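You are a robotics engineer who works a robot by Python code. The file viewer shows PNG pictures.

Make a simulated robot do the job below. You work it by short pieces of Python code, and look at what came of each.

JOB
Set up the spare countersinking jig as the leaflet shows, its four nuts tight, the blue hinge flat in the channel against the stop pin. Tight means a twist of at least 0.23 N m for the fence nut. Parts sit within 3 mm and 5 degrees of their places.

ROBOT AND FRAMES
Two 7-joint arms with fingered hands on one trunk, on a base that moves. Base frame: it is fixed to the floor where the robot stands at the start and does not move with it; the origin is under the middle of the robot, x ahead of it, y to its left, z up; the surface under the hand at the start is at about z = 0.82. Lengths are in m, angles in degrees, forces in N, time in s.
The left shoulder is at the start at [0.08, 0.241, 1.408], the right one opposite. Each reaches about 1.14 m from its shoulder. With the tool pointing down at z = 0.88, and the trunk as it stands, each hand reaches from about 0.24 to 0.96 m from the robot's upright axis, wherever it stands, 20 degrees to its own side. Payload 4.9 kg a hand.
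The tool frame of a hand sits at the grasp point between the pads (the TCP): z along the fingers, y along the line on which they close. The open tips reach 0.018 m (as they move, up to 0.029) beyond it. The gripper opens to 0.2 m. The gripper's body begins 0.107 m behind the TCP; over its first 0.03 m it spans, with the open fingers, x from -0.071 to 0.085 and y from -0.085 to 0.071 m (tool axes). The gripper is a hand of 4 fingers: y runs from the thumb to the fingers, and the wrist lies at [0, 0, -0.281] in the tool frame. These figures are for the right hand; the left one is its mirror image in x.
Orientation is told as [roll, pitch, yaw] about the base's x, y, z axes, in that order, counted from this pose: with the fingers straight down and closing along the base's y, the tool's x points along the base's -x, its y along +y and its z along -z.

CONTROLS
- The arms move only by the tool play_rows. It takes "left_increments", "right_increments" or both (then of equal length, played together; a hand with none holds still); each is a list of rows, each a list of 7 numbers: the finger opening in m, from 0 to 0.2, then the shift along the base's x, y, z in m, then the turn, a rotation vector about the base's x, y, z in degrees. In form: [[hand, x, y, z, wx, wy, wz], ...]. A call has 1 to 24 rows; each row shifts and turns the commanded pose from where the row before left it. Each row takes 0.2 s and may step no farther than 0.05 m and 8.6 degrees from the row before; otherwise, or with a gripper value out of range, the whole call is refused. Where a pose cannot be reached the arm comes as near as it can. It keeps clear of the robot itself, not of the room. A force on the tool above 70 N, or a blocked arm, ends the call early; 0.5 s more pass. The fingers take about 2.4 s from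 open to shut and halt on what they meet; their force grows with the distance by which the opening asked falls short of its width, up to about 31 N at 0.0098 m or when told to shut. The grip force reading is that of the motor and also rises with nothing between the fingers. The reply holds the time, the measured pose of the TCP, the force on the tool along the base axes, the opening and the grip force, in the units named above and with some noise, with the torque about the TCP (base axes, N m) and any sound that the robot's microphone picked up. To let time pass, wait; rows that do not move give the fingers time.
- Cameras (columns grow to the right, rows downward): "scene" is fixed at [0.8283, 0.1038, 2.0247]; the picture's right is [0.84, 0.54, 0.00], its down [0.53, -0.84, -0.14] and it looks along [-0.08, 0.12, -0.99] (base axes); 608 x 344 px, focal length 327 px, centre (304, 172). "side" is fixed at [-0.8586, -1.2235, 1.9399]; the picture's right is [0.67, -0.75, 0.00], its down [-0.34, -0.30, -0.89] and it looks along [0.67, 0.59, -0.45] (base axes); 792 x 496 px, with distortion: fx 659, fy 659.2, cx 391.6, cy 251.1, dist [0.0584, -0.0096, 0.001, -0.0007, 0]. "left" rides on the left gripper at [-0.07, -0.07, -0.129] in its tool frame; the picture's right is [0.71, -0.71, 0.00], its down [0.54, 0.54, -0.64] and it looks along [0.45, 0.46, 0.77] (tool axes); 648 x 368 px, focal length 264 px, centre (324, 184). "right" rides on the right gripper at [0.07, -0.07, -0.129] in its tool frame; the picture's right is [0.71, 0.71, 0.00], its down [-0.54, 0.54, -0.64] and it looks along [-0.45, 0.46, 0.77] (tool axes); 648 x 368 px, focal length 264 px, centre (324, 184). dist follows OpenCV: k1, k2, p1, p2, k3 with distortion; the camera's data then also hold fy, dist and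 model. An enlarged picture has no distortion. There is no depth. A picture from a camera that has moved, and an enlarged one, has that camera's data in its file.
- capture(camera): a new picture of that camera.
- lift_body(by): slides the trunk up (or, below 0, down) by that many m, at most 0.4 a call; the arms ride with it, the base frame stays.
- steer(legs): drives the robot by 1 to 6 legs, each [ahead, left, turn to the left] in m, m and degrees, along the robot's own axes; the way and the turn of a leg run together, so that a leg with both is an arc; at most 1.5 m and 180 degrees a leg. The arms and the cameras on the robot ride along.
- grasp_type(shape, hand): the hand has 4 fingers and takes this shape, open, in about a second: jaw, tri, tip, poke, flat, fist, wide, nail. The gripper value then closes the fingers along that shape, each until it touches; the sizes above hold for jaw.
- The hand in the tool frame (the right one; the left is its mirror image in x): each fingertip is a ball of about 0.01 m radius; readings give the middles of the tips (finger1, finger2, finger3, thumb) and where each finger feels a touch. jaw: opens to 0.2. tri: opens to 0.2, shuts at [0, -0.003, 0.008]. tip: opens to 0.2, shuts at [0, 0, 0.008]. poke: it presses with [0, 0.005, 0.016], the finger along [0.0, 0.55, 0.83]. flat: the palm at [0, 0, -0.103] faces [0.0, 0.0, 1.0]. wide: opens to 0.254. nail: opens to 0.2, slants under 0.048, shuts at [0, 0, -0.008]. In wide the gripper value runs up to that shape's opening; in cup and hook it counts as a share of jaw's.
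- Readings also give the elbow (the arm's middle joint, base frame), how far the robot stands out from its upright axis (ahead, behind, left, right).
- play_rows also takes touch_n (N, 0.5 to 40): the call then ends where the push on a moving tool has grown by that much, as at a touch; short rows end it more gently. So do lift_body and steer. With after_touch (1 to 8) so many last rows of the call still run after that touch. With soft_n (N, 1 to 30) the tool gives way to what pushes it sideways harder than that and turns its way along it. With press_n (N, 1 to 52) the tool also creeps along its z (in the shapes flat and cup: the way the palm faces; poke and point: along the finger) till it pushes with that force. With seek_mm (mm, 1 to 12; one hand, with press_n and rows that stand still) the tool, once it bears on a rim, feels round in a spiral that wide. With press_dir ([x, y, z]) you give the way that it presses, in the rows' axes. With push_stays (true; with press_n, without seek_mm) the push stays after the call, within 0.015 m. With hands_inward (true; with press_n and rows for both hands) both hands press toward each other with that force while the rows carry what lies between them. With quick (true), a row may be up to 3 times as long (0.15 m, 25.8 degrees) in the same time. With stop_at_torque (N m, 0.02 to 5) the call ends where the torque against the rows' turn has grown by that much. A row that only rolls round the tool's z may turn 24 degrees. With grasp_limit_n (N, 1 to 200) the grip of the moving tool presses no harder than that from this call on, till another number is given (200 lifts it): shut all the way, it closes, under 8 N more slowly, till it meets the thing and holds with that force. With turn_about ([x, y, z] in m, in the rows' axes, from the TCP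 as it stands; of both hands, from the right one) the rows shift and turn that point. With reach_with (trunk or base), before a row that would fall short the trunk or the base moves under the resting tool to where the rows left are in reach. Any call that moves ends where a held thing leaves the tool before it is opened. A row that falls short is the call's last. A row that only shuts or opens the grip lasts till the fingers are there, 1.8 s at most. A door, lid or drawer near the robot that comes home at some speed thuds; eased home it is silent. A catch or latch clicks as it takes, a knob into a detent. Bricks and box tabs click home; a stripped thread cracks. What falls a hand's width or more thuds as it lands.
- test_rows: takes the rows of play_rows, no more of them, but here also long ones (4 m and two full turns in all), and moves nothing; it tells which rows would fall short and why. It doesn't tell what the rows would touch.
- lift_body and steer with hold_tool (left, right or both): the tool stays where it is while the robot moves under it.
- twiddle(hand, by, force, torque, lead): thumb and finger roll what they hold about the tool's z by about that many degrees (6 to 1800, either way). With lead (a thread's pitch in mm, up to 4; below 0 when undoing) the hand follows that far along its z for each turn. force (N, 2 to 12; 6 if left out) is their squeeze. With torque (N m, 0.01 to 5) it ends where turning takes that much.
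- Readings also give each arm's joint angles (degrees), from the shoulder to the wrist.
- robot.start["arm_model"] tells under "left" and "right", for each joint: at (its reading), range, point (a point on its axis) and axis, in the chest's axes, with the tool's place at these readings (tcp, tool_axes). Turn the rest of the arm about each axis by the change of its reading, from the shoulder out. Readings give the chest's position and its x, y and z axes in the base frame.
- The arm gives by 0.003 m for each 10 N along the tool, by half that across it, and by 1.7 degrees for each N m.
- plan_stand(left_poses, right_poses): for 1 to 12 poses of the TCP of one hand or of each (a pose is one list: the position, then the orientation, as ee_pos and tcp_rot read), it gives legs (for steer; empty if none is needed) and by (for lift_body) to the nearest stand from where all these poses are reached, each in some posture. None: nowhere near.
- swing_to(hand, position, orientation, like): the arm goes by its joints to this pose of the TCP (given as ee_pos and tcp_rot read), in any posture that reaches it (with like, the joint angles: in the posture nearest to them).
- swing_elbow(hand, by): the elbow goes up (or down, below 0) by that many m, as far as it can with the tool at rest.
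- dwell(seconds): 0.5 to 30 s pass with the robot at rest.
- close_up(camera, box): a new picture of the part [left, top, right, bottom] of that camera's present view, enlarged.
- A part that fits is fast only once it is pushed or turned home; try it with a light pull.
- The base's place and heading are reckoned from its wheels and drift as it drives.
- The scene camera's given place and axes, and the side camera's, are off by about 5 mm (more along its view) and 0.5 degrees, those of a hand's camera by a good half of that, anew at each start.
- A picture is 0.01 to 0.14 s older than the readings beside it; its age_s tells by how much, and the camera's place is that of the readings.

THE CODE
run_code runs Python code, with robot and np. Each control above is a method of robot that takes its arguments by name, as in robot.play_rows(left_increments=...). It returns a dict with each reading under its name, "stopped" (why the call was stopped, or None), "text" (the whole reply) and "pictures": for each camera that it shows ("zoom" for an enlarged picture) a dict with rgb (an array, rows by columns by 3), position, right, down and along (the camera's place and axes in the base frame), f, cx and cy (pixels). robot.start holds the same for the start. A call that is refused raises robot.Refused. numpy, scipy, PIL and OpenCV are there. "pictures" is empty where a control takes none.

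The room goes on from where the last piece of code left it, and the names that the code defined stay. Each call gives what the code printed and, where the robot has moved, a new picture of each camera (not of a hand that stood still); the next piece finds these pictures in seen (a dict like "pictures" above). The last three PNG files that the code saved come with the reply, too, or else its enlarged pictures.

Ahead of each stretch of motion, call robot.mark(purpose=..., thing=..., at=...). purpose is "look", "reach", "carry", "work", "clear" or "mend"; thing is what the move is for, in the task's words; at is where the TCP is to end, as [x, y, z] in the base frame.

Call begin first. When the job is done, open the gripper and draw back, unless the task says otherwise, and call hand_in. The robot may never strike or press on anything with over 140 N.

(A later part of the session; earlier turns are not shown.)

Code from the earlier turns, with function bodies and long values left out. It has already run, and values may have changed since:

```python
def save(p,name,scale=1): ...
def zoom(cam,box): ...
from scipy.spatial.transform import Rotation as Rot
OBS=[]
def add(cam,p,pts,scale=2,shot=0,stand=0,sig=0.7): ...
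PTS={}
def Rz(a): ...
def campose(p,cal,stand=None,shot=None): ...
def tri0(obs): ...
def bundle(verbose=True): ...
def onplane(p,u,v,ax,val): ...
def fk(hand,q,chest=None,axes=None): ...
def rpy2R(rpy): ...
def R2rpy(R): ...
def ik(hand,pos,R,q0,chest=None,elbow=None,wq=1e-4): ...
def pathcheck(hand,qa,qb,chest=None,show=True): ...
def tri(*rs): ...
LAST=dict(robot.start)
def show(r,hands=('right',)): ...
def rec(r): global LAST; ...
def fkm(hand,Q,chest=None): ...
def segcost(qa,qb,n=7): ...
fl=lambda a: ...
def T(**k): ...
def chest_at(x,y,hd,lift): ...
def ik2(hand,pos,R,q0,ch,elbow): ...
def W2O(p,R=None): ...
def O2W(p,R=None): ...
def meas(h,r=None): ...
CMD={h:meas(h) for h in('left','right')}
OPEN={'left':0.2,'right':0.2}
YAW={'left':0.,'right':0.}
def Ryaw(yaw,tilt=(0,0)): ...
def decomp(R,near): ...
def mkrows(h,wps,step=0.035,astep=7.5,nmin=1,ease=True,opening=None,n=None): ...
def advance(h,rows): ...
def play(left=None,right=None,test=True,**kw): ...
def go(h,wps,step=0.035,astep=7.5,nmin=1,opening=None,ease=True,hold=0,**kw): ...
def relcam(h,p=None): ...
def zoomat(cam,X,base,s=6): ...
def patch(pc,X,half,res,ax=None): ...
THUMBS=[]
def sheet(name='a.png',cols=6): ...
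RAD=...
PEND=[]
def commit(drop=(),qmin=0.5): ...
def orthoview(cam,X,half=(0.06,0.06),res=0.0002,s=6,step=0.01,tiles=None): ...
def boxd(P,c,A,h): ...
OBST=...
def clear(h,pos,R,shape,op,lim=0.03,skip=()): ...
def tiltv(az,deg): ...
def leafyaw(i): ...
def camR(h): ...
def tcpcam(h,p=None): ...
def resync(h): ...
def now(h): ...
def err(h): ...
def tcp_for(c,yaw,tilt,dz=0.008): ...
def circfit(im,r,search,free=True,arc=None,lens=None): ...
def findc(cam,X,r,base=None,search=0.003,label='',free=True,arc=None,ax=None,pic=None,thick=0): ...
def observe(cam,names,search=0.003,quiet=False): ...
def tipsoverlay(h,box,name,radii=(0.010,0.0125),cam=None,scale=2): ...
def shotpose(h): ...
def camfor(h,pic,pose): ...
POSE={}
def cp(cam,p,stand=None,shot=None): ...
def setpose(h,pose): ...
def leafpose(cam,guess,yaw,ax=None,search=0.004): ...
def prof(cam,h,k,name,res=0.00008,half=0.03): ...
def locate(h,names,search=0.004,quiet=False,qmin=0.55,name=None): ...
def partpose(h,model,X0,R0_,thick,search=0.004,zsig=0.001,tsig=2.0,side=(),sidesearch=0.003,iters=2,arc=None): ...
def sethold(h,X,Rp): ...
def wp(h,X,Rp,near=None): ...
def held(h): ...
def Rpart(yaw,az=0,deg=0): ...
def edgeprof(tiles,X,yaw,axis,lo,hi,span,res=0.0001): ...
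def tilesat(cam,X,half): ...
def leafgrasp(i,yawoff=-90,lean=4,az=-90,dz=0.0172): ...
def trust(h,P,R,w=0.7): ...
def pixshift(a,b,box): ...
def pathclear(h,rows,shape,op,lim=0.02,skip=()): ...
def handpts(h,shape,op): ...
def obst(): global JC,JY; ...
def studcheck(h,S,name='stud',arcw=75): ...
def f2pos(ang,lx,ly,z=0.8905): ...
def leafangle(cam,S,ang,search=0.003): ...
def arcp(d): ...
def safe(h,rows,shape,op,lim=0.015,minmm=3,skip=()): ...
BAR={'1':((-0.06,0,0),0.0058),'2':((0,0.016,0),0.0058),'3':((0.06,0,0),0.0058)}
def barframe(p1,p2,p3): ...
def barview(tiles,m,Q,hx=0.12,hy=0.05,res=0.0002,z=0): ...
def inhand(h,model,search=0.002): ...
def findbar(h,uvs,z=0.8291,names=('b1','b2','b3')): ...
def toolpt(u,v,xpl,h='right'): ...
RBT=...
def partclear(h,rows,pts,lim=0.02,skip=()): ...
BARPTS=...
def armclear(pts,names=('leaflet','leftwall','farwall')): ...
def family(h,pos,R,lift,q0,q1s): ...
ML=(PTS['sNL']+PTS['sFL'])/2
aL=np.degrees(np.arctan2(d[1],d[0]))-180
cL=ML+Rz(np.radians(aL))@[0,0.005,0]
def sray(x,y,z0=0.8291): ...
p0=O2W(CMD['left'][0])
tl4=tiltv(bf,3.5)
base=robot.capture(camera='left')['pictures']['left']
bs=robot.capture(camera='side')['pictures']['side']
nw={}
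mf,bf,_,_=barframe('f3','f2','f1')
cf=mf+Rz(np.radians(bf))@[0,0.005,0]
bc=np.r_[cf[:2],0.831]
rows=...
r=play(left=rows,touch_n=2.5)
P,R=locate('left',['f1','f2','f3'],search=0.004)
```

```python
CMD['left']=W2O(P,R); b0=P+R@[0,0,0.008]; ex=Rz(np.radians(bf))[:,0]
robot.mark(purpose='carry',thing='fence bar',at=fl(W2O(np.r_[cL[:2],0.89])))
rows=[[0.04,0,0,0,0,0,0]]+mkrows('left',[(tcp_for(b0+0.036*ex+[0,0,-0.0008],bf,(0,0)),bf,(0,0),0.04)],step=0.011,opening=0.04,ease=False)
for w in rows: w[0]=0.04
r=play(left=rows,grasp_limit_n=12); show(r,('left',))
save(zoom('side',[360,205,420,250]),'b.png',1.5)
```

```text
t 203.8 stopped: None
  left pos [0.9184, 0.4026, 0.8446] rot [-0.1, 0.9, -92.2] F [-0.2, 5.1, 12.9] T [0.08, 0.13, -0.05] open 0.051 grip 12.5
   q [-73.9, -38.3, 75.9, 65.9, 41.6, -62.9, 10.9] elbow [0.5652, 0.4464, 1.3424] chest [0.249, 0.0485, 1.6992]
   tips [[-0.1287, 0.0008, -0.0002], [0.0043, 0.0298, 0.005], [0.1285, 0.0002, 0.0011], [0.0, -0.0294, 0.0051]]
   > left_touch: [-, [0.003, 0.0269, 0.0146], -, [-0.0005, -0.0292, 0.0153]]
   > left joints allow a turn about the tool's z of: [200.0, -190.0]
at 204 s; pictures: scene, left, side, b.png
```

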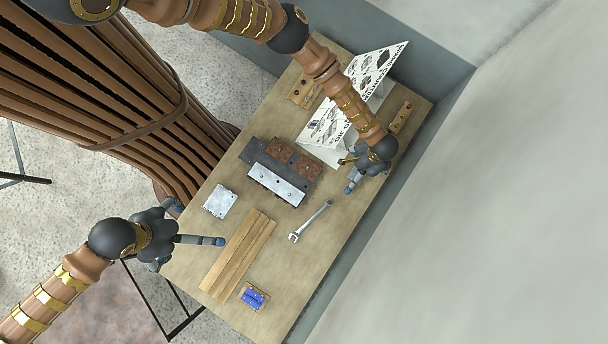

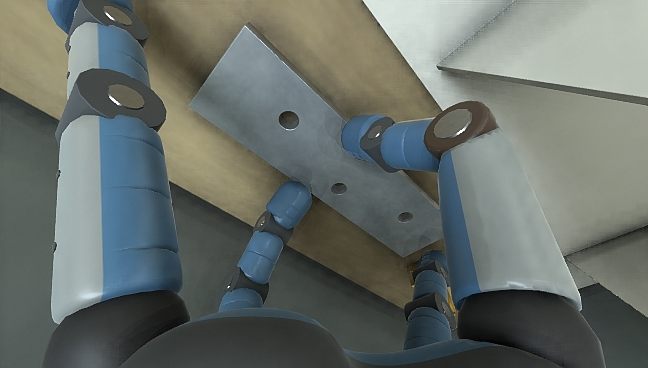

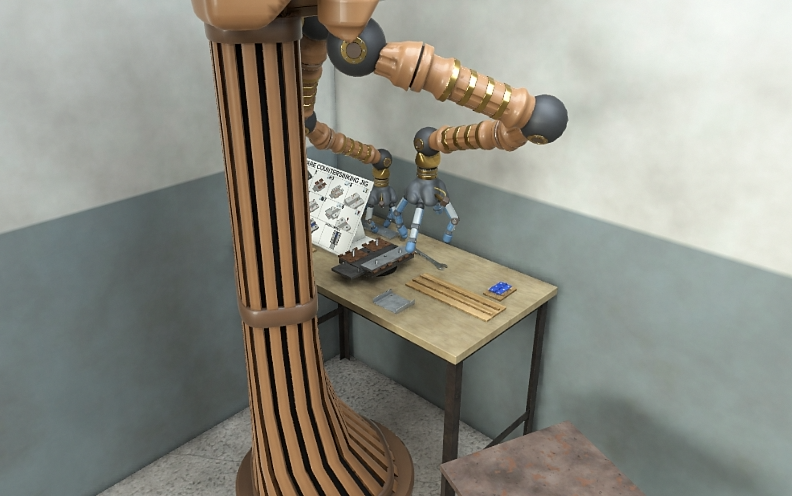

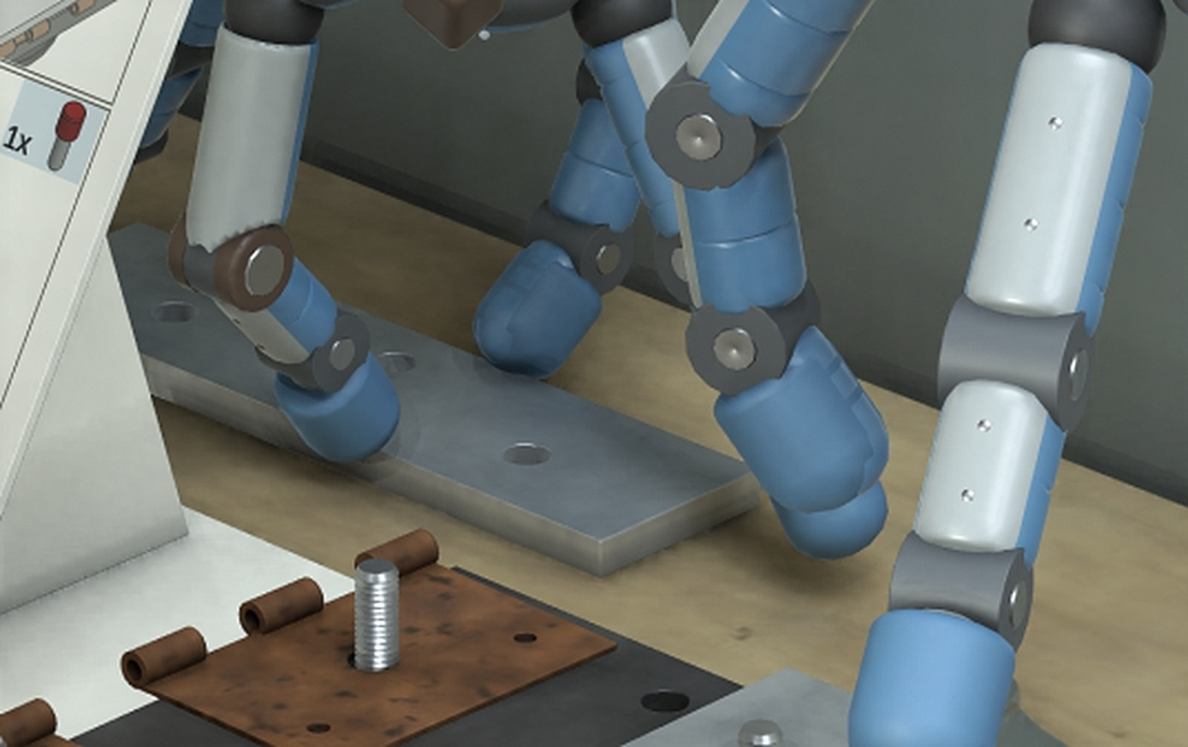

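```python
THUMBS.clear(); POSE.pop('left',None)
mf,bf,Q=findbar('left',((405,217),(339,188),(289,120)),names=('f3','f2','f1'))
print(O2W(CMD['left'][0]),now('left')[0])
r=play(left=[[0.0,0,0,0.003,0,0,0],[0.0,0,0,0.001,0,0,0],[0,0,0,0,0,0,0]],grasp_limit_n=200); show(r,('left',))
if r['stopped'] is None and r['left_opening']>0.03:
    dy=0.392-mf[1]
    r=play(left=[[0.0,0.028*dy*w,dy*w,0,0,0,0] for w in(0.12,0.24,0.28,0.24,0.12)]); show(r,('left',))
```

```text
bar [0.9068 0.432  0.8291] -91.35181826987731 0.11801338023842324 [0.69, 0.76, 0.83]
[0.912  0.4    0.8392] [0.9137 0.4068 0.8425]
t 204.9 stopped: None
  left pos [0.9178, 0.4014, 0.845] rot [-0.1, 0.6, -92.1] F [1.1, 3.2, 3.1] T [0.06, 0.01, -0.04] open 0.0499 grip 22.7
   q [-73.3, -38.3, 75.7, 66.5, 41.6, -63.0, 11.0] elbow [0.5639, 0.4486, 1.3437] chest [0.2508, 0.0483, 1.7008]
   tips [[-0.1346, -0.0001, -0.0027], [0.0032, 0.0298, 0.0056], [0.1321, -0.0002, -0.0021], [-0.0002, -0.0284, 0.0046]]
   > left_touch: [-, [0.0035, 0.0274, 0.0162], -, [0.0, -0.0287, 0.0161]]
   > left joints allow a turn about the tool's z of: [200.0, -190.0]
t 206.4 stopped: None
  left pos [0.9163, 0.3609, 0.8436] rot [0.0, 0.6, -92.1] F [0.9, 4.1, 3.5] T [0.04, 0.02, -0.01] open 0.0505 grip 30.9
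   q [-73.8, -36.7, 74.6, 69.4, 39.0, -64.5, 15.2] elbow [0.5605, 0.4374, 1.3343] chest [0.2507, 0.0482, 1.7008]
   tips [[-0.1183, 0.0008, 0.0053], [0.0043, 0.0291, 0.0058], [0.1161, -0.0001, 0.0064], [-0.0003, -0.0286, 0.0049]]
   > left_touch: [-, [0.0027, 0.0261, 0.0168], -, [-0.0005, -0.0282, 0.0158]]
   > left joints allow a turn about the tool's z of: [210.0, -180.0]
at 206 s; pictures: scene, left, side, 1060_zoom.png, 1061_zoom.png, 1062_zoom.png
```

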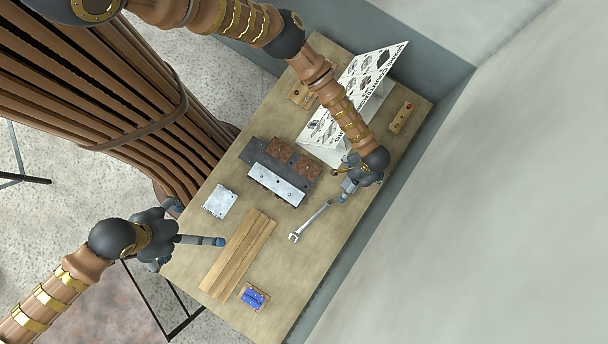

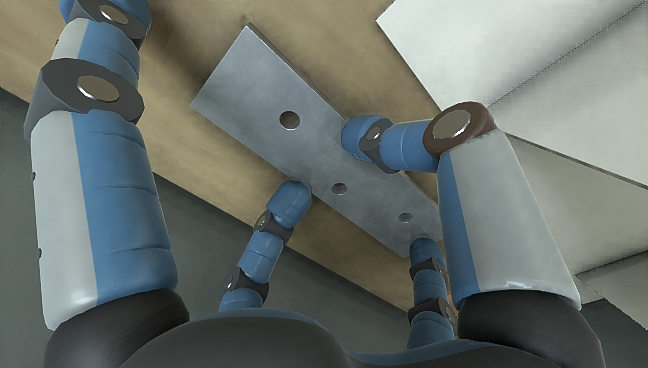

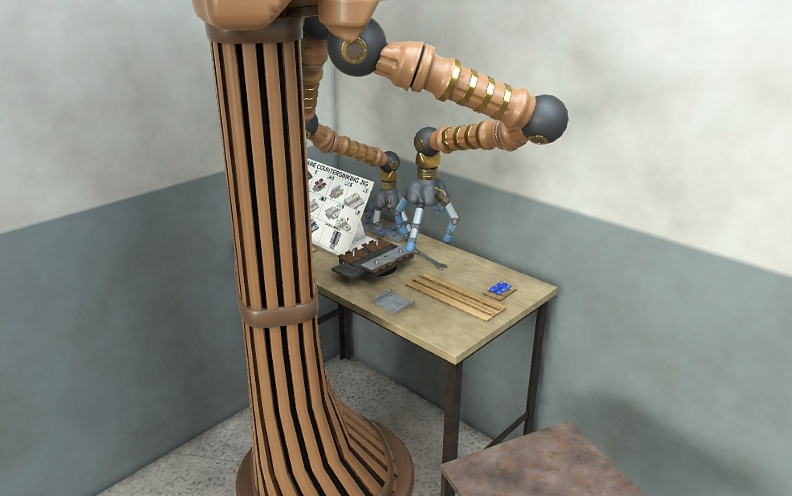

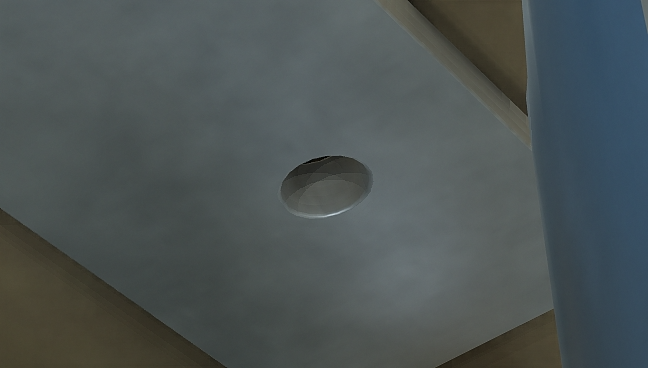

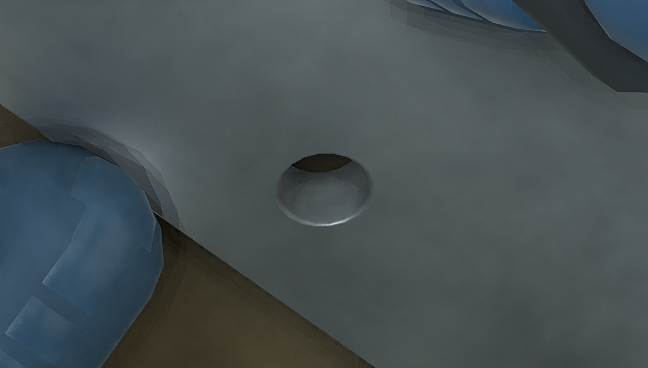

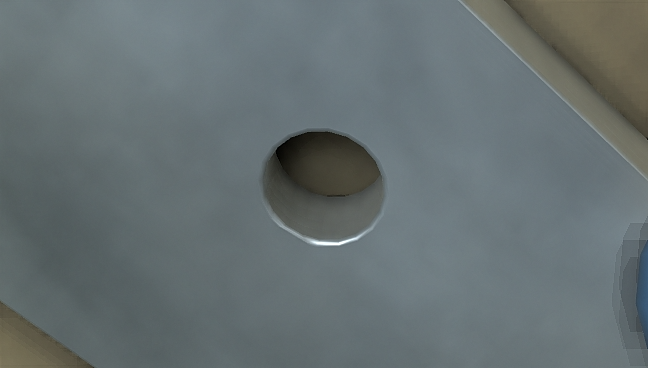

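```python
THUMBS.clear(); POSE.pop('left',None)
mf,bf,Q=findbar('left',((405,217),(339,189),(289,120)),names=('f3','f2','f1'))
Pn=now('left')[0]
for n,k in(('f3','1'),('f2','2'),('f1','3')): PTS[n]=mf+Q@BAR[k][0]
OBS[:]=[o for o in OBS]
P,R=locate('left',['f1','f2','f3'],search=0.004); PEND.clear(); THUMBS.clear()
cf=mf+Q@[0,0.005,0]; off=Q.T@(cf-P); print('centre from the TCP, bar axes',off*1000)
robot.mark(purpose='mend',thing='fence bar (pinch its middle with the full squeeze)',at=fl(W2O(cf+[0,0,0.017])))
OPEN['left']=0.044; p0=O2W(CMD['left'][0]); mv=Q@[off[0],0,0]
rows=[[0.045,0,0,0.003,0,0,0],[0.045,0,0,0.002,0,0,0]]+[[0.045,*(mv*w),0,0,0] for w in(0.25,0.5,0.25)]
r=play(left=rows); show(r,('left',))
P,R=locate('left',['f1','f2','f3'],search=0.004); PEND.clear(); THUMBS.clear(); print(Q.T@(cf-P)*1000,decomp(R,YAW['left']),bf)
```

```text
bar [0.9053 0.3903 0.8291] -91.438162919025 0.11854440117121177 [0.83, 0.69, 0.85]
locate [('f1', 0.82), ('f2', 0.68), ('f3', 0.76)] P [0.9112 0.3635 0.8448] -cmd [-0.07  3.49  1.56] shot [-0.21 -1.26  1.29] sd [0.24 0.22 0.34] res [-0.4  0.1 -0.1 -0.9  0.4  0.8]
centre from the TCP, bar axes [-26.7108  -1.5515 -15.6897]
t 207.9 stopped: stopped in row 5 (left hand): the held thing left the tool; the commanded pose is now the measured one
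  left pos [0.9153, 0.3796, 0.8482] rot [0.0, 0.4, -92.1] F [0.2, 0.3, 0.3] T [0.0, 0.01, 0.02] open 0.046 grip 0.0
   q [-72.8, -37.5, 74.8, 69.0, 40.2, -64.2, 13.1] elbow [0.5587, 0.4461, 1.3401] chest [0.2504, 0.0478, 1.6997]
   tips [[-0.1456, 0.0005, -0.0128], [0.0007, 0.0324, 0.0079], [0.1452, 0.0006, -0.0135], [0.0, -0.032, 0.008]]
   > left joints allow a turn about the tool's z of: [210.0, -180.0]
   > stopped in row 5 (left hand): the held thing left the tool; the commanded pose is now the measured one
locate [('f1', 0.79), ('f2', 0.74), ('f3', 0.6)] P [0.9103 0.3798 0.8478] -cmd [-2.76 -3.25  0.34] shot [-1.04 -3.52 -0.01] sd [0.23 0.22 0.31] res [-0.8  0.4  0.3 -1.2  0.4  0.4]
[-10.3777  -0.2664 -18.667 ] (np.float64(-91.5903615272725), array([ 0.3414, -0.0641])) -91.438162919025
at 208 s; pictures: scene, left, side, 1082_zoom.png, 1083_zoom.png, 1084_zoom.png
```

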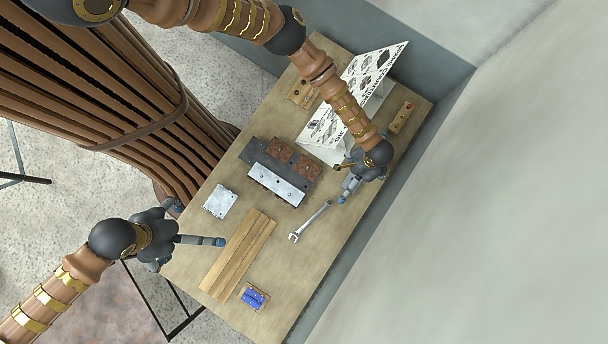

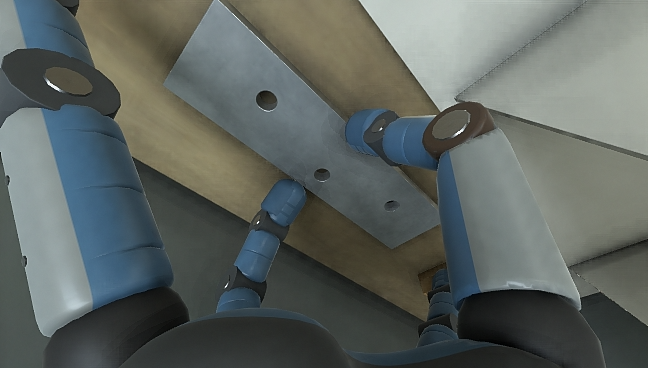

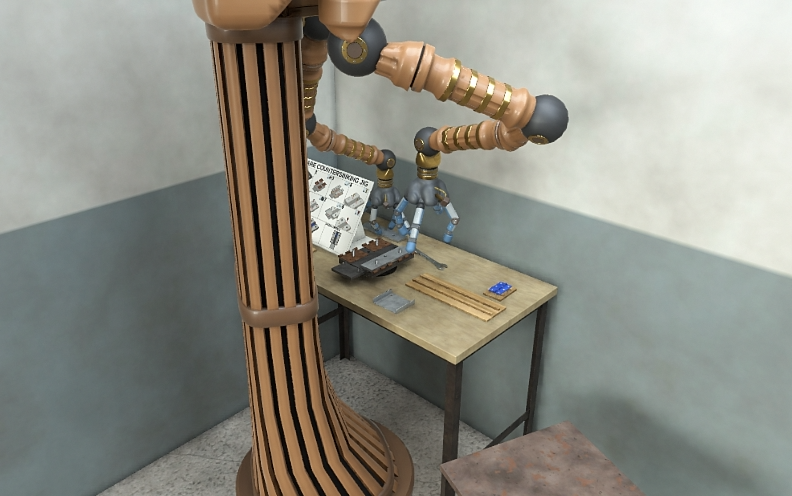

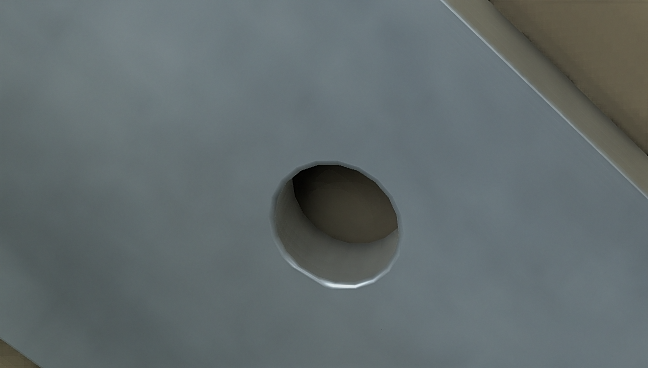

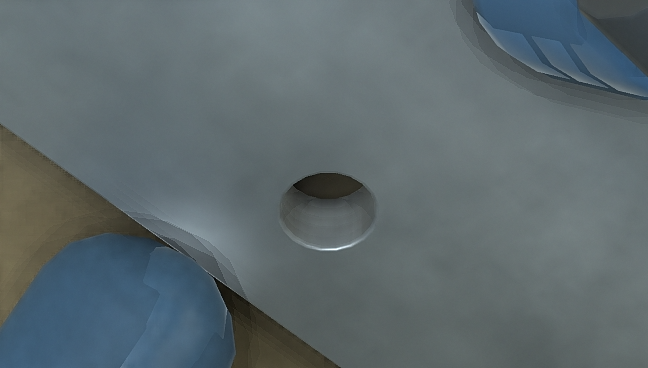

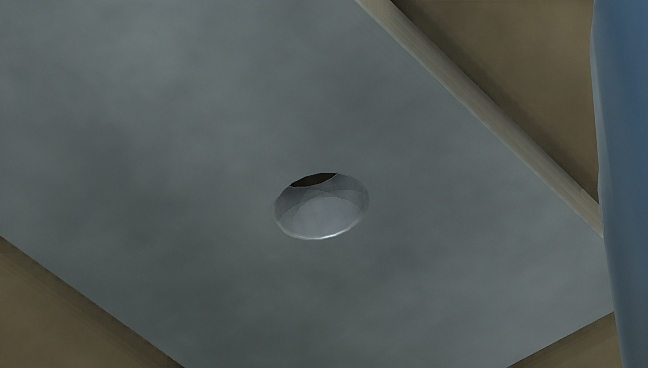

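```python
CMD['left']=W2O(P,R); OPEN['left']=0.045
gf=cf+[0,0,0.0171]
rows=mkrows('left',[(gf+[0,0,0.002],bf,(0,0),0.045)],step=0.004,ease=False)+[[0.045,0,0,-0.001,0,0,0]]*6
r=play(left=rows,touch_n=3); show(r,('left',))
P,R=locate('left',['f1','f2','f3'],search=0.004); PEND.clear(); THUMBS.clear(); print(Q.T@(cf-P)*1000,decomp(R,YAW['left']),bf)
```

```text
t 210.3 stopped: stopped in row 9 (left hand): the force on the tool changed by as much as was asked; the commanded pose now lies on the row's line, as far along as the tool got
  left pos [0.9179, 0.3908, 0.8451] rot [0.0, 0.3, -92.1] F [-0.6, -0.4, 1.9] T [0.02, 0.02, 0.04] open 0.0449 grip 0.0
   q [-73.1, -37.8, 75.4, 67.6, 41.1, -63.6, 11.8] elbow [0.5616, 0.4492, 1.3415] chest [0.25, 0.0475, 1.6998]
   tips [[-0.1439, -0.0004, -0.0111], [0.0006, 0.0315, 0.0077], [0.1463, 0.0001, -0.0138], [0.0, -0.032, 0.008]]
   > left_touch: [-, [0.0002, 0.0271, 0.0162], -, [0.0004, -0.0285, 0.0156]]
   > left joints allow a turn about the tool's z of: [200.0, -180.0]
   > stopped in row 9 (left hand): the force on the tool changed by as much as was asked; the commanded pose now lies on the row's line, as far along as the tool got
locate [('f1', 0.82), ('f2', 0.69), ('f3', 0.72)] P [0.9114 0.3916 0.846 ] -cmd [-1.05 -3.15  0.68] shot [-0.93 -3.18  0.78] sd [0.22 0.2  0.3 ] res [-0.4 -0.2  0.5 -1.1 -0.1  1.2]
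[  1.4431  -1.07   -16.8781] (np.float64(-91.48008549373088), array([0.2768, 0.0271])) -91.438162919025
at 210 s; pictures: scene, left, side, 1090_zoom.png, 1091_zoom.png, 1092_zoom.png
```

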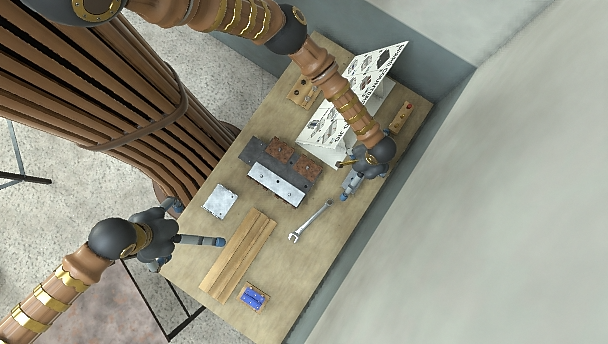

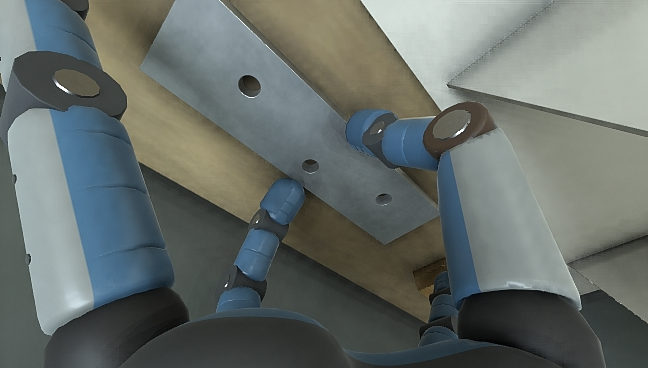

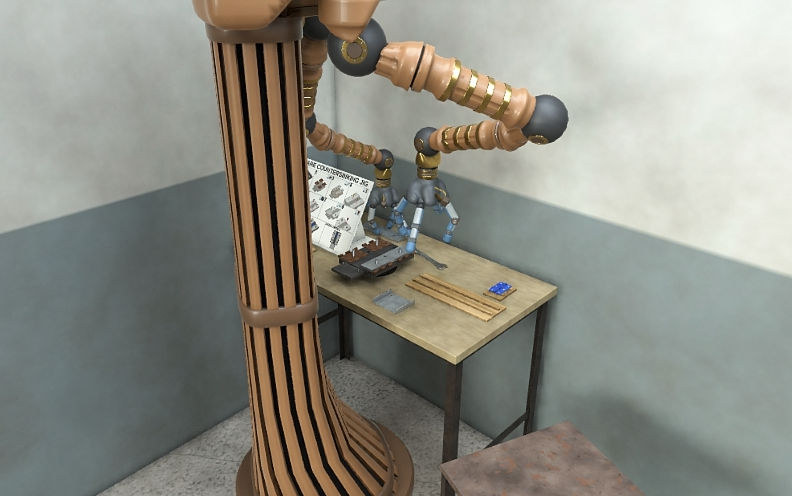

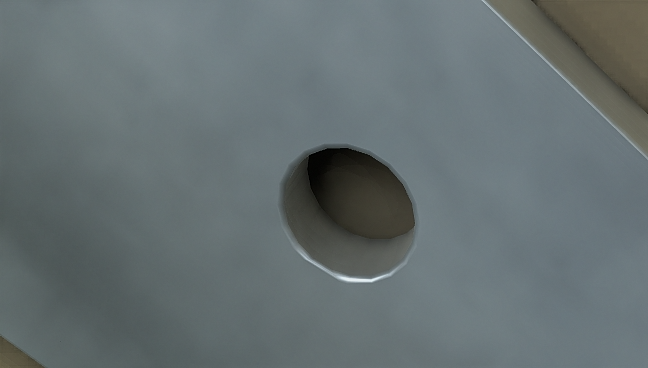

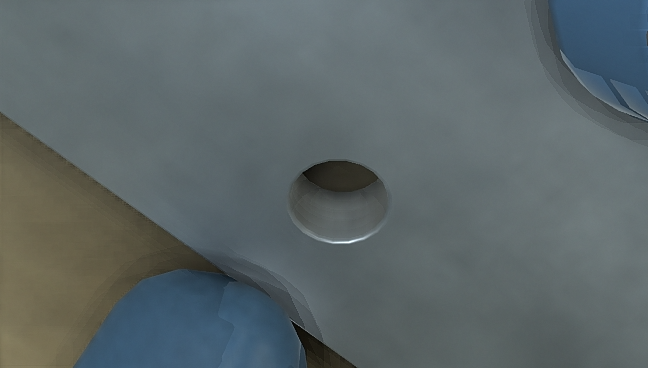

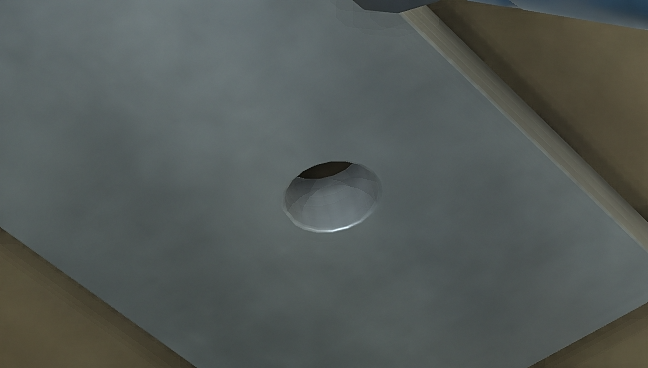

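```python
CMD['left']=W2O(P,R)
r=play(left=[[0.045,-0.0005,-0.0016,0,0,0,0],[0.0,0,0,-0.0006,0,0,0]]+[[0.0,0,0,0,0,0,0]]*3,grasp_limit_n=200); show(r,('left',))
if r['left_finger_force']<29.5 and r['left_opening']>0.03:
    r=rec(robot.dwell(seconds=max(0.5,(31-r['left_finger_force'])/10))); show(r,('left',))
```

```text
t 211.8 stopped: None
  left pos [0.9151, 0.3882, 0.8473] rot [0.0, 0.0, -92.2] F [-3.0, 0.9, 8.2] T [0.01, 0.04, -0.01] open 0.0358 grip 30.9
   q [-72.7, -37.8, 75.3, 67.9, 41.3, -63.7, 11.6] elbow [0.5598, 0.4438, 1.3384] chest [0.2496, 0.0482, 1.6999]
   tips [[-0.1347, -0.0001, -0.0038], [0.0005, 0.0312, 0.0077], [0.1386, 0.0006, -0.0079], [-0.0005, -0.0264, 0.0091]]
   > left_mean force: [-2.5, 0.46, 7.46]
   > left_touch: [-, [-0.0011, 0.0295, 0.0187], -, [0.0005, -0.027, 0.0192]]
   > right_mean force: [-0.04, -0.06, -0.15]
   > left joints allow a turn about the tool's z of: [200.0, -180.0]
at 212 s; pictures: scene, left, side
```

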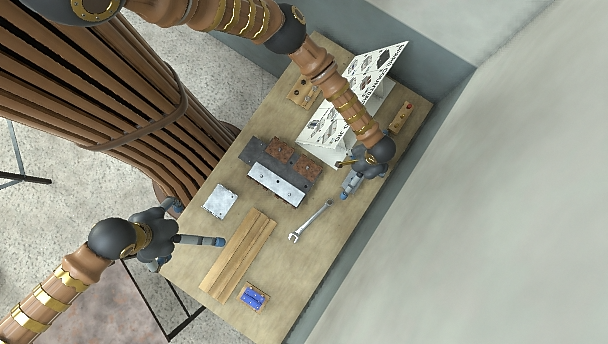

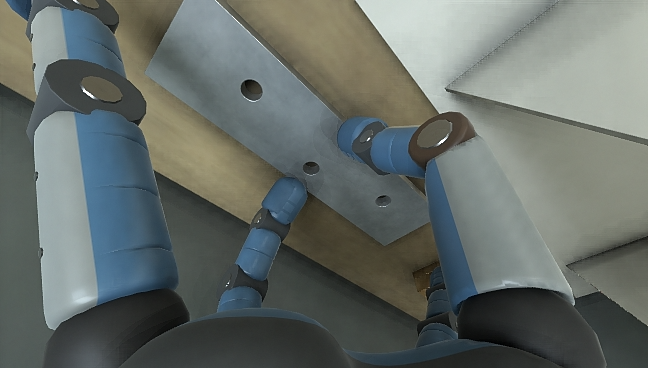

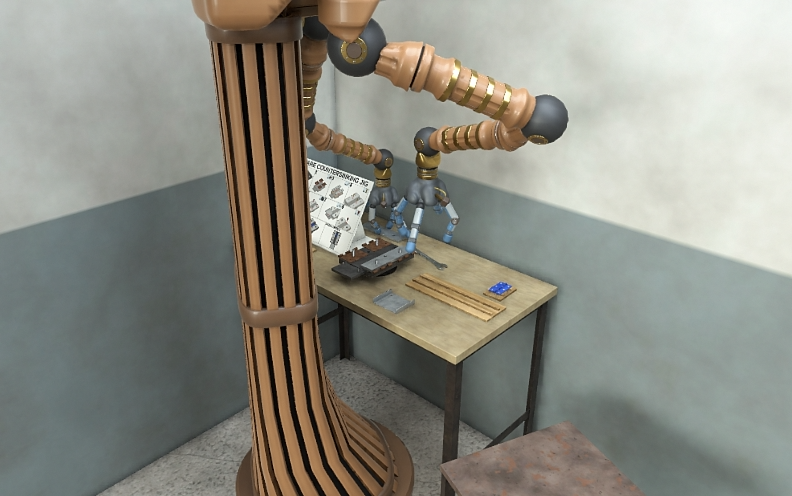

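```python
robot.mark(purpose='carry',thing='fence bar',at=fl(W2O(np.r_[cL[:2],0.896])))
r=play(left=[[0.0,0,0,dz,0,0,0] for dz in(0.001,0.002,0.002,0.003,0.003,0.002,0.001,0)]); show(r,('left',))
THUMBS.clear()
if r['stopped'] is None:
    POSE.pop('left',None); P,R=now('left'); POSE['left']=(LAST['t'],(P,R))
    X,RB=partpose('left',BAR,P+R@(RBT@[0,-0.005,0]+[0,0,0.0178]),Rz(np.radians(bf)),0.0,search=0.003,zsig=0.001,tsig=2); print('in tool',RBT.T@R.T@(X-P),Rot.from_matrix(RBT.T@R.T@RB).as_rotvec(degrees=True))
    sethold('left',X,RB); i0=inhand('left',BAR); print(i0)
    save(zoom('side',[360,205,420,250]),'b.png',1.5)
sheet()
```

```text
t 213.6 stopped: None
  left pos [0.915, 0.3886, 0.8588] rot [0.0, 0.0, -92.2] F [-0.3, -0.4, -9.1] T [0.01, 0.03, 0.02] open 0.0358 grip 31.2
   q [-71.1, -38.3, 74.5, 70.7, 40.9, -65.2, 12.4] elbow [0.5541, 0.4539, 1.3406] chest [0.2516, 0.0496, 1.6983]
   tips [[-0.1159, -0.0001, 0.0057], [-0.0003, 0.0309, 0.0095], [0.1149, 0.0, 0.0056], [0.0008, -0.0253, 0.0081]]
   > left_touch: [-, [-0.0005, 0.0297, 0.02], -, [-0.0001, -0.0261, 0.019]]
   > left joints allow a turn about the tool's z of: [210.0, -190.0]
part [0.9066 0.3922 0.838 ] rpy [ -0.94  -0.27 -91.61] sd [0.33 0.14 0.7 ] [0.56 1.03 0.29] res [ 0.1 -0.1 -0.2  0.1  0.1 -0.1]
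in tool [-0.0005 -0.0033 -0.018 ] [-0.9238 -0.271  -0.1246]
[[-60.0066   0.0009]
 [ -0.0027  15.98  ]
 [ 59.9911   0.006 ]]
at 214 s; pictures: scene, left, side, b.png, a.png
```

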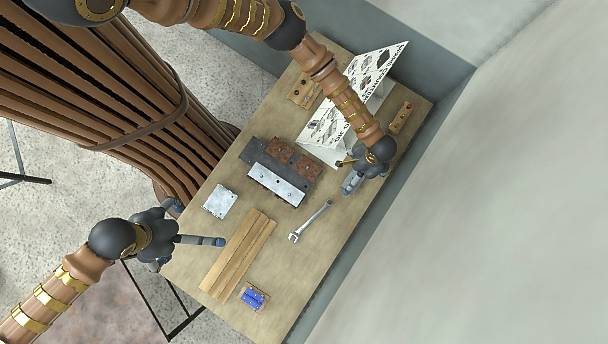

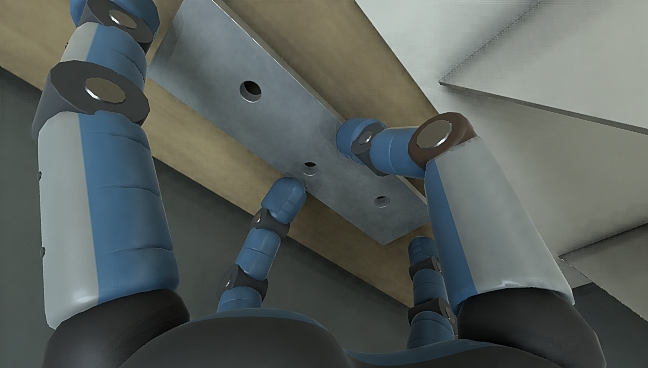

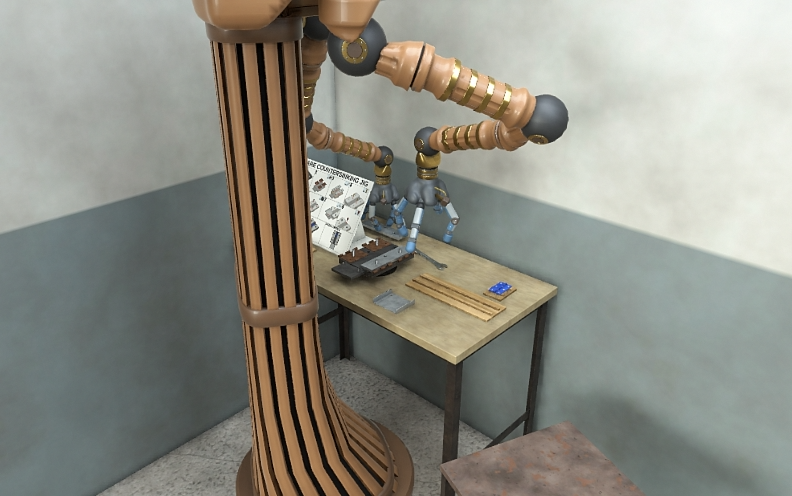

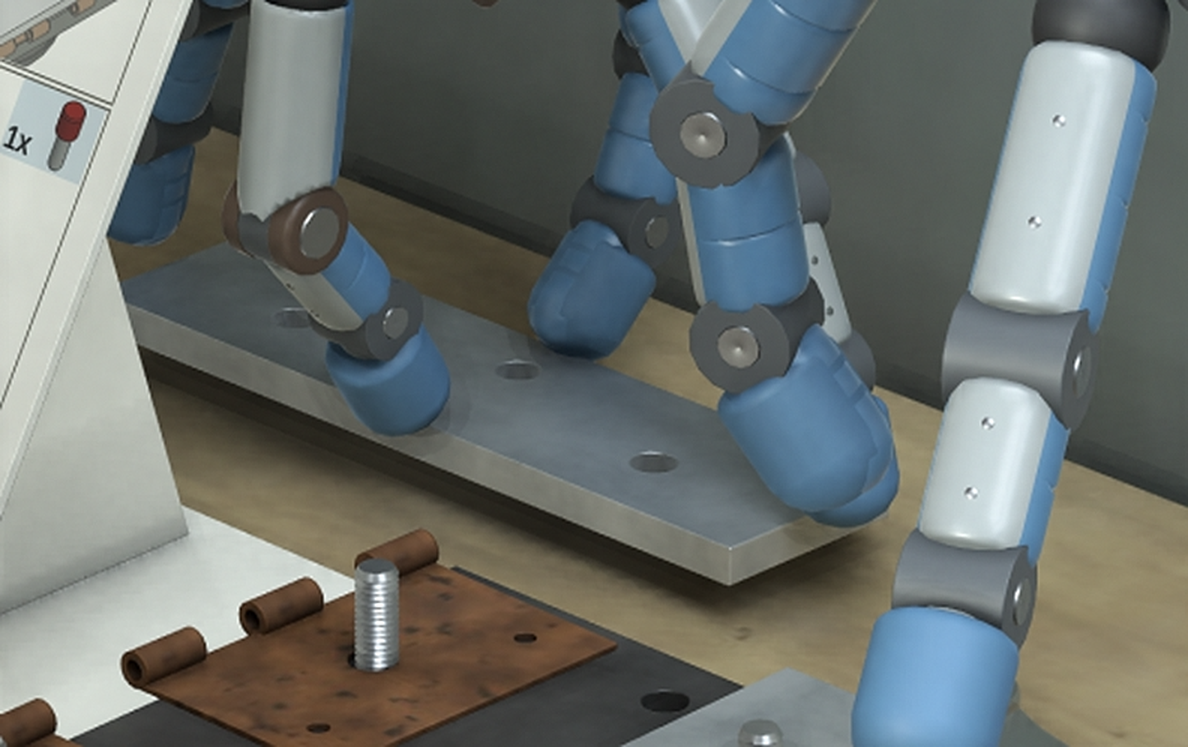

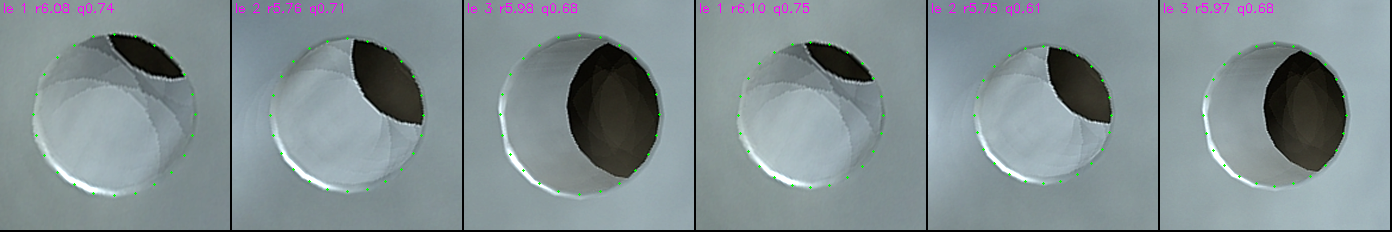

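```python
CMD['left']=W2O(P,R)
OBST['spanner']=(np.array([0.865,0.125,0.824]),Rz(np.radians(-8)),np.array([0.02,0.11,0.005]))
pE,yE,tE=wp('left',ML+[0,0,0.0097+0.007],Rpart(aL),near=-180); print(pE,yE,tE)
WP=[((0.906,0.335,0.882),-93,(0,0)),((0.888,0.26,0.926),-108,(0,0)),((0.80,0.228,0.936),-150,(0,0)),((0.703,0.238,0.935),-177,tE),(pE,yE,tE)]
rows=mkrows('left',WP,step=0.028,astep=6,ease='soft',n=24,opening=0.0)
print(np.round(np.array(rows)[:,1:]*[1000,1000,1000,1,1,1],1)); print(partclear('left',rows,BARPTS))
print(pathclear('left',rows,'held',0.036,0.025)); print(robot.test_rows(left_increments=rows[:24])['text'])
```

```text
[0.683  0.2695 0.925 ] -181.60644627590494 (np.float64(-0.9313186548680975), np.float64(-0.2439406476328509))
[[ -0.1  -4.1   1.7  -0.   -0.   -0. ]
 [ -0.4  -9.9   4.2  -0.   -0.   -0.1]
 [ -1.1 -15.5   6.9  -0.   -0.   -0.4]
 [ -2.1 -20.8  10.   -0.   -0.   -0.8]
 [ -3.1 -23.4  12.7  -0.   -0.   -1.8]
 [ -4.8 -25.4  15.5   0.    0.   -4.1]
 [ -6.1 -21.7  13.4   0.    0.   -5.2]
 [ -6.7 -12.    6.1   0.    0.   -5. ]
 [ -7.7  -6.9   2.4   0.    0.   -4.9]
 [ -9.1  -6.2   2.    0.    0.   -5.2]
 [-10.3  -5.3   1.7   0.    0.   -5.4]
 [-11.4  -4.4   1.4   0.    0.   -5.5]
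 [-12.4  -3.4   1.    0.    0.   -5.6]
 [-13.2  -2.3   0.7   0.    0.   -5.6]
 [-13.9  -1.2   0.4   0.    0.   -5.5]
 [-14.7  -0.1   0.1  -0.   -0.   -5.5]
 [-18.4   0.8  -0.1  -0.2  -0.   -5.8]
 [-21.    1.6  -0.1  -0.2  -0.1  -5.9]
 [-21.4   2.4  -0.2  -0.3  -0.1  -5.6]
 [-19.6   3.3  -0.3  -0.2  -0.1  -5. ]
 [-14.8   5.   -0.8  -0.   -0.1  -3.6]
 [ -8.8  13.7  -4.4   0.   -0.   -2.1]
 [ -5.   11.1  -3.7   0.   -0.   -1.1]
 [ -2.    4.5  -1.5   0.   -0.   -0.4]]
{'table': (np.float64(9.5), 0), 'sFR': (np.float64(17.9), 14), 'sFL': (np.float64(7.0), 23), 'sNL': (np.float64(7.0), 23)}
{('table', 'tip'): (17.7, 0), ('table', 'idle'): (19.7, 0), ('gus1', 'finger'): (22.7, 0), ('spanner', 'idle'): (23.7, 2), ('leaflet', 'finger'): (13.6, 23), ('leaflet', 'tip'): (14.6, 23)}
every row is in reach
left fingertips at the last pose, as now bent (base frame): [[0.572, 0.272, 0.921], [0.687, 0.237, 0.919], [0.803, 0.264, 0.922], [0.689, 0.293, 0.919]]
at 214 s; pictures: scene, side
```

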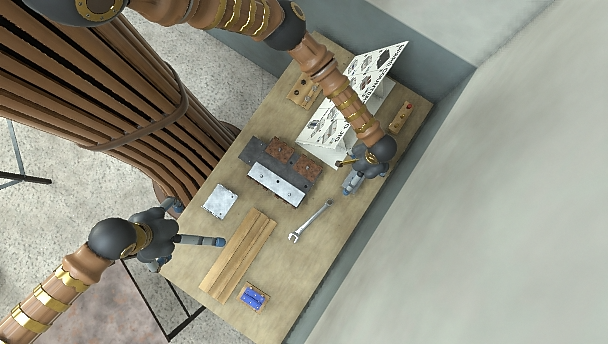

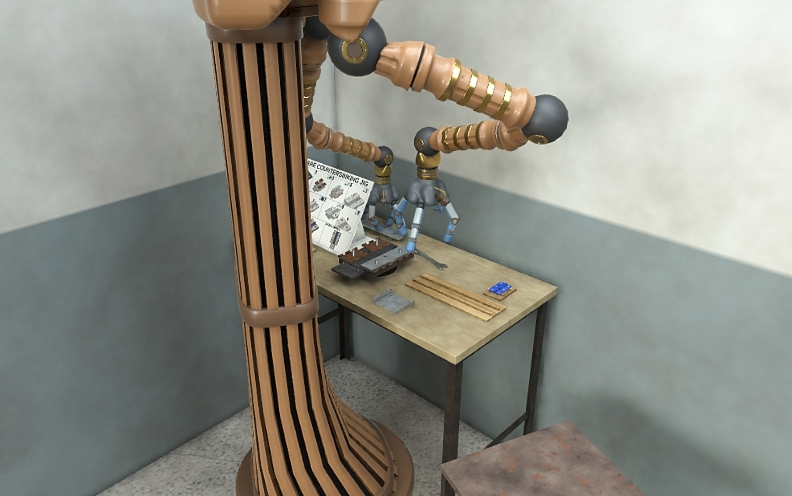

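```python
r=play(left=[[0.0,-0.03*0.024*w,-0.024*w,0.002*w,0,0,0] for w in(0.15,0.35,0.35,0.15)]); show(r,('left',))
i1=inhand('left',BAR); print(i1-i0); THUMBS.clear()
if r['stopped'] is None and np.abs(i1-i0).max()<0.15:
    WP[0]=((0.904,0.325,0.886),-94,(0,0))
    rows=mkrows('left',WP,step=0.028,astep=6,ease='soft',n=23,opening=0.0); print(partclear('left',rows,BARPTS))
    r=play(left=safe('left',rows,'held',0.036)); show(r,('left',))
    i2=inhand('left',BAR); print(i2-i0); THUMBS.clear()
```

```text
t 214.7 stopped: None
  left pos [0.9156, 0.3642, 0.8609] rot [0.0, 0.0, -92.2] F [-0.3, -0.6, -8.1] T [0.02, 0.04, 0.02] open 0.0358 grip 30.9
   q [-71.2, -37.4, 73.8, 72.8, 39.3, -66.4, 15.0] elbow [0.5499, 0.4494, 1.3369] chest [0.2516, 0.0491, 1.6983]
   tips [[-0.1159, -0.0001, 0.0057], [-0.0003, 0.0309, 0.0095], [0.1149, 0.0, 0.0056], [0.0008, -0.0253, 0.0081]]
   > left_touch: [-, [-0.0006, 0.0301, 0.0202], -, [0.0, -0.0257, 0.019]]
   > left joints allow a turn about the tool's z of: [210.0, -180.0]
[[ 0.2485  0.0583]
 [-0.0131 -0.0433]
 [-0.0857 -0.1487]]
at 215 s; pictures: scene, left, side, 1117_zoom.png, 1118_zoom.png, 1119_zoom.png
```

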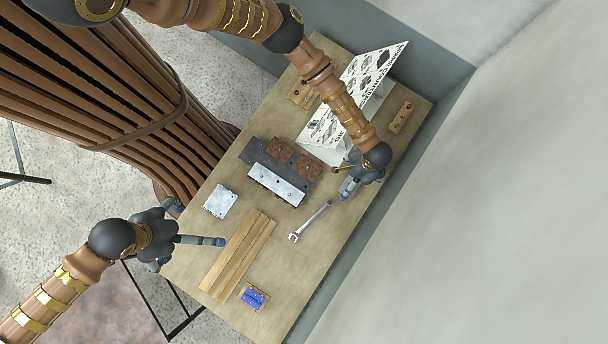

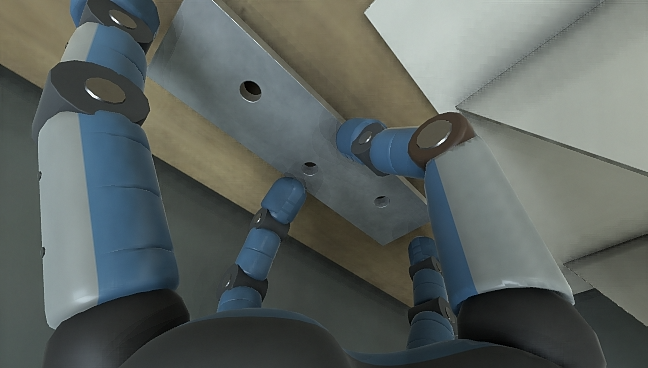

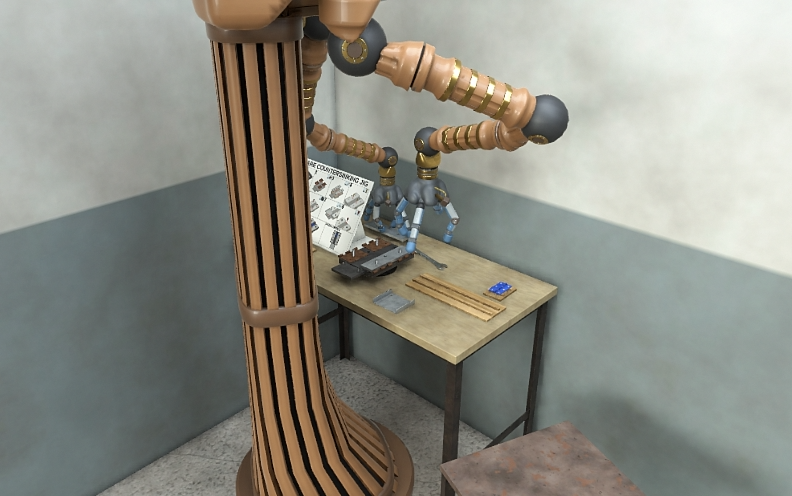

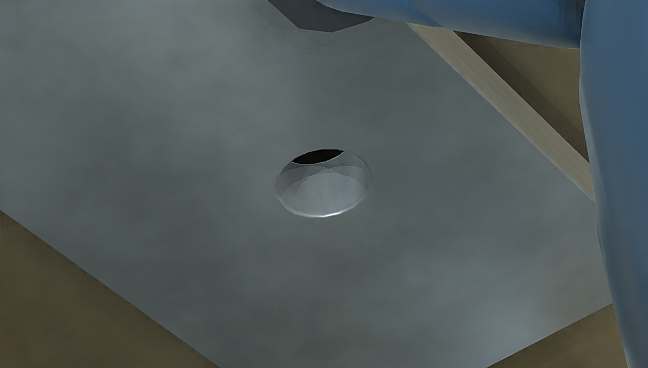

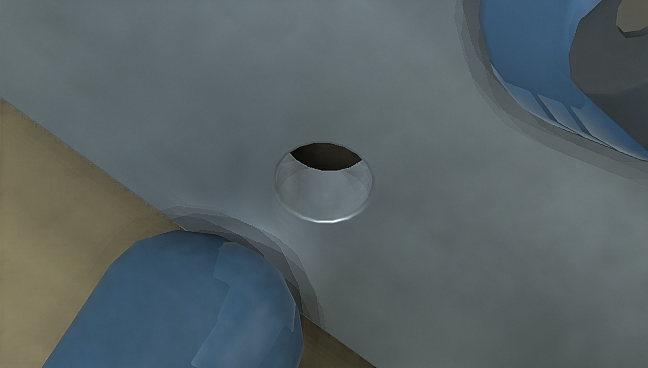

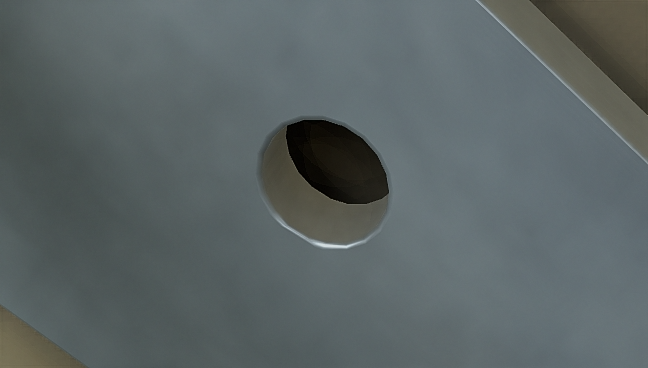

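```python
WP[0]=((0.904,0.325,0.886),-94,(0,0))
rows=mkrows('left',WP,step=0.028,astep=6,ease='soft',n=23,opening=0.0); print(partclear('left',rows,BARPTS))
r=play(left=safe('left',rows,'held',0.036)); show(r,('left',))
i2=inhand('left',BAR); print(i2-i0); THUMBS.clear()
PTS['bR2']=PTS['hR']+[-0.0001,0.00015,0.0123]; RAD['bR2']=0.0058
P,R=locate('left',['sNR','sFR','bR2','hS'],search=0.004); PEND.clear()
X,RB=partpose('left',BAR,*held('left'),0.0,side=('2','3'),search=0.002,zsig=0.001,tsig=1); print((X-ML)*1000); sheet()
```

```text
{'table': (np.float64(12.3), 0), 'spanner': (np.float64(19.6), 1), 'sFR': (np.float64(18.0), 13), 'sFL': (np.float64(7.0), 22), 'sNL': (np.float64(7.0), 22)}
clearance {('leaflet', 'finger'): (13.6, 22), ('leaflet', 'tip'): (14.6, 22)}
t 220.0 stopped: None
  left pos [0.688, 0.2667, 0.9262] rot [0.9, 0.2, 178.0] F [-0.5, -0.5, -8.9] T [0.03, -0.01, -0.01] open 0.0358 grip 31.1
   q [-57.4, -56.7, 32.5, 112.0, 30.3, -62.5, -34.7] elbow [0.4746, 0.559, 1.4243] chest [0.251, 0.0485, 1.6994]
   tips [[-0.1159, -0.0001, 0.0057], [-0.0001, 0.0321, 0.01], [0.1149, 0.0, 0.0056], [0.0002, -0.0245, 0.0084]]
   > left_touch: [-, [0.0001, 0.0301, 0.02], -, [0.0, -0.0263, 0.0197]]
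   > left joints allow a turn about the tool's z of: [150.0, -180.0]
[[ 0.2443  0.2618]
 [ 0.3073 -0.001 ]
 [ 0.0046 -0.1021]]
locate [('sNR', 0.93), ('sFR', 0.74), ('bR2', 0.74)] P [0.6832 0.269  0.9263] -cmd [ 0.19 -0.42  1.3 ] shot [-1.1   0.37  0.94] sd [0.28 0.4  0.37] res [-0.1 -0.8  1.6 -0.3 -1.4  1.1]
part [0.6838 0.2717 0.9077] rpy [ -0.31   0.1  178.47] sd [0.09 0.11 0.2 ] [0.64 0.18 0.11] res [-0.  -0.   0.2  0.1 -0.2 -0.3  0.6 -0.1  0.1 -0.2]
[ 0.1595 -0.7307 17.4747]
at 220 s; pictures: scene, left, side, a.png
```

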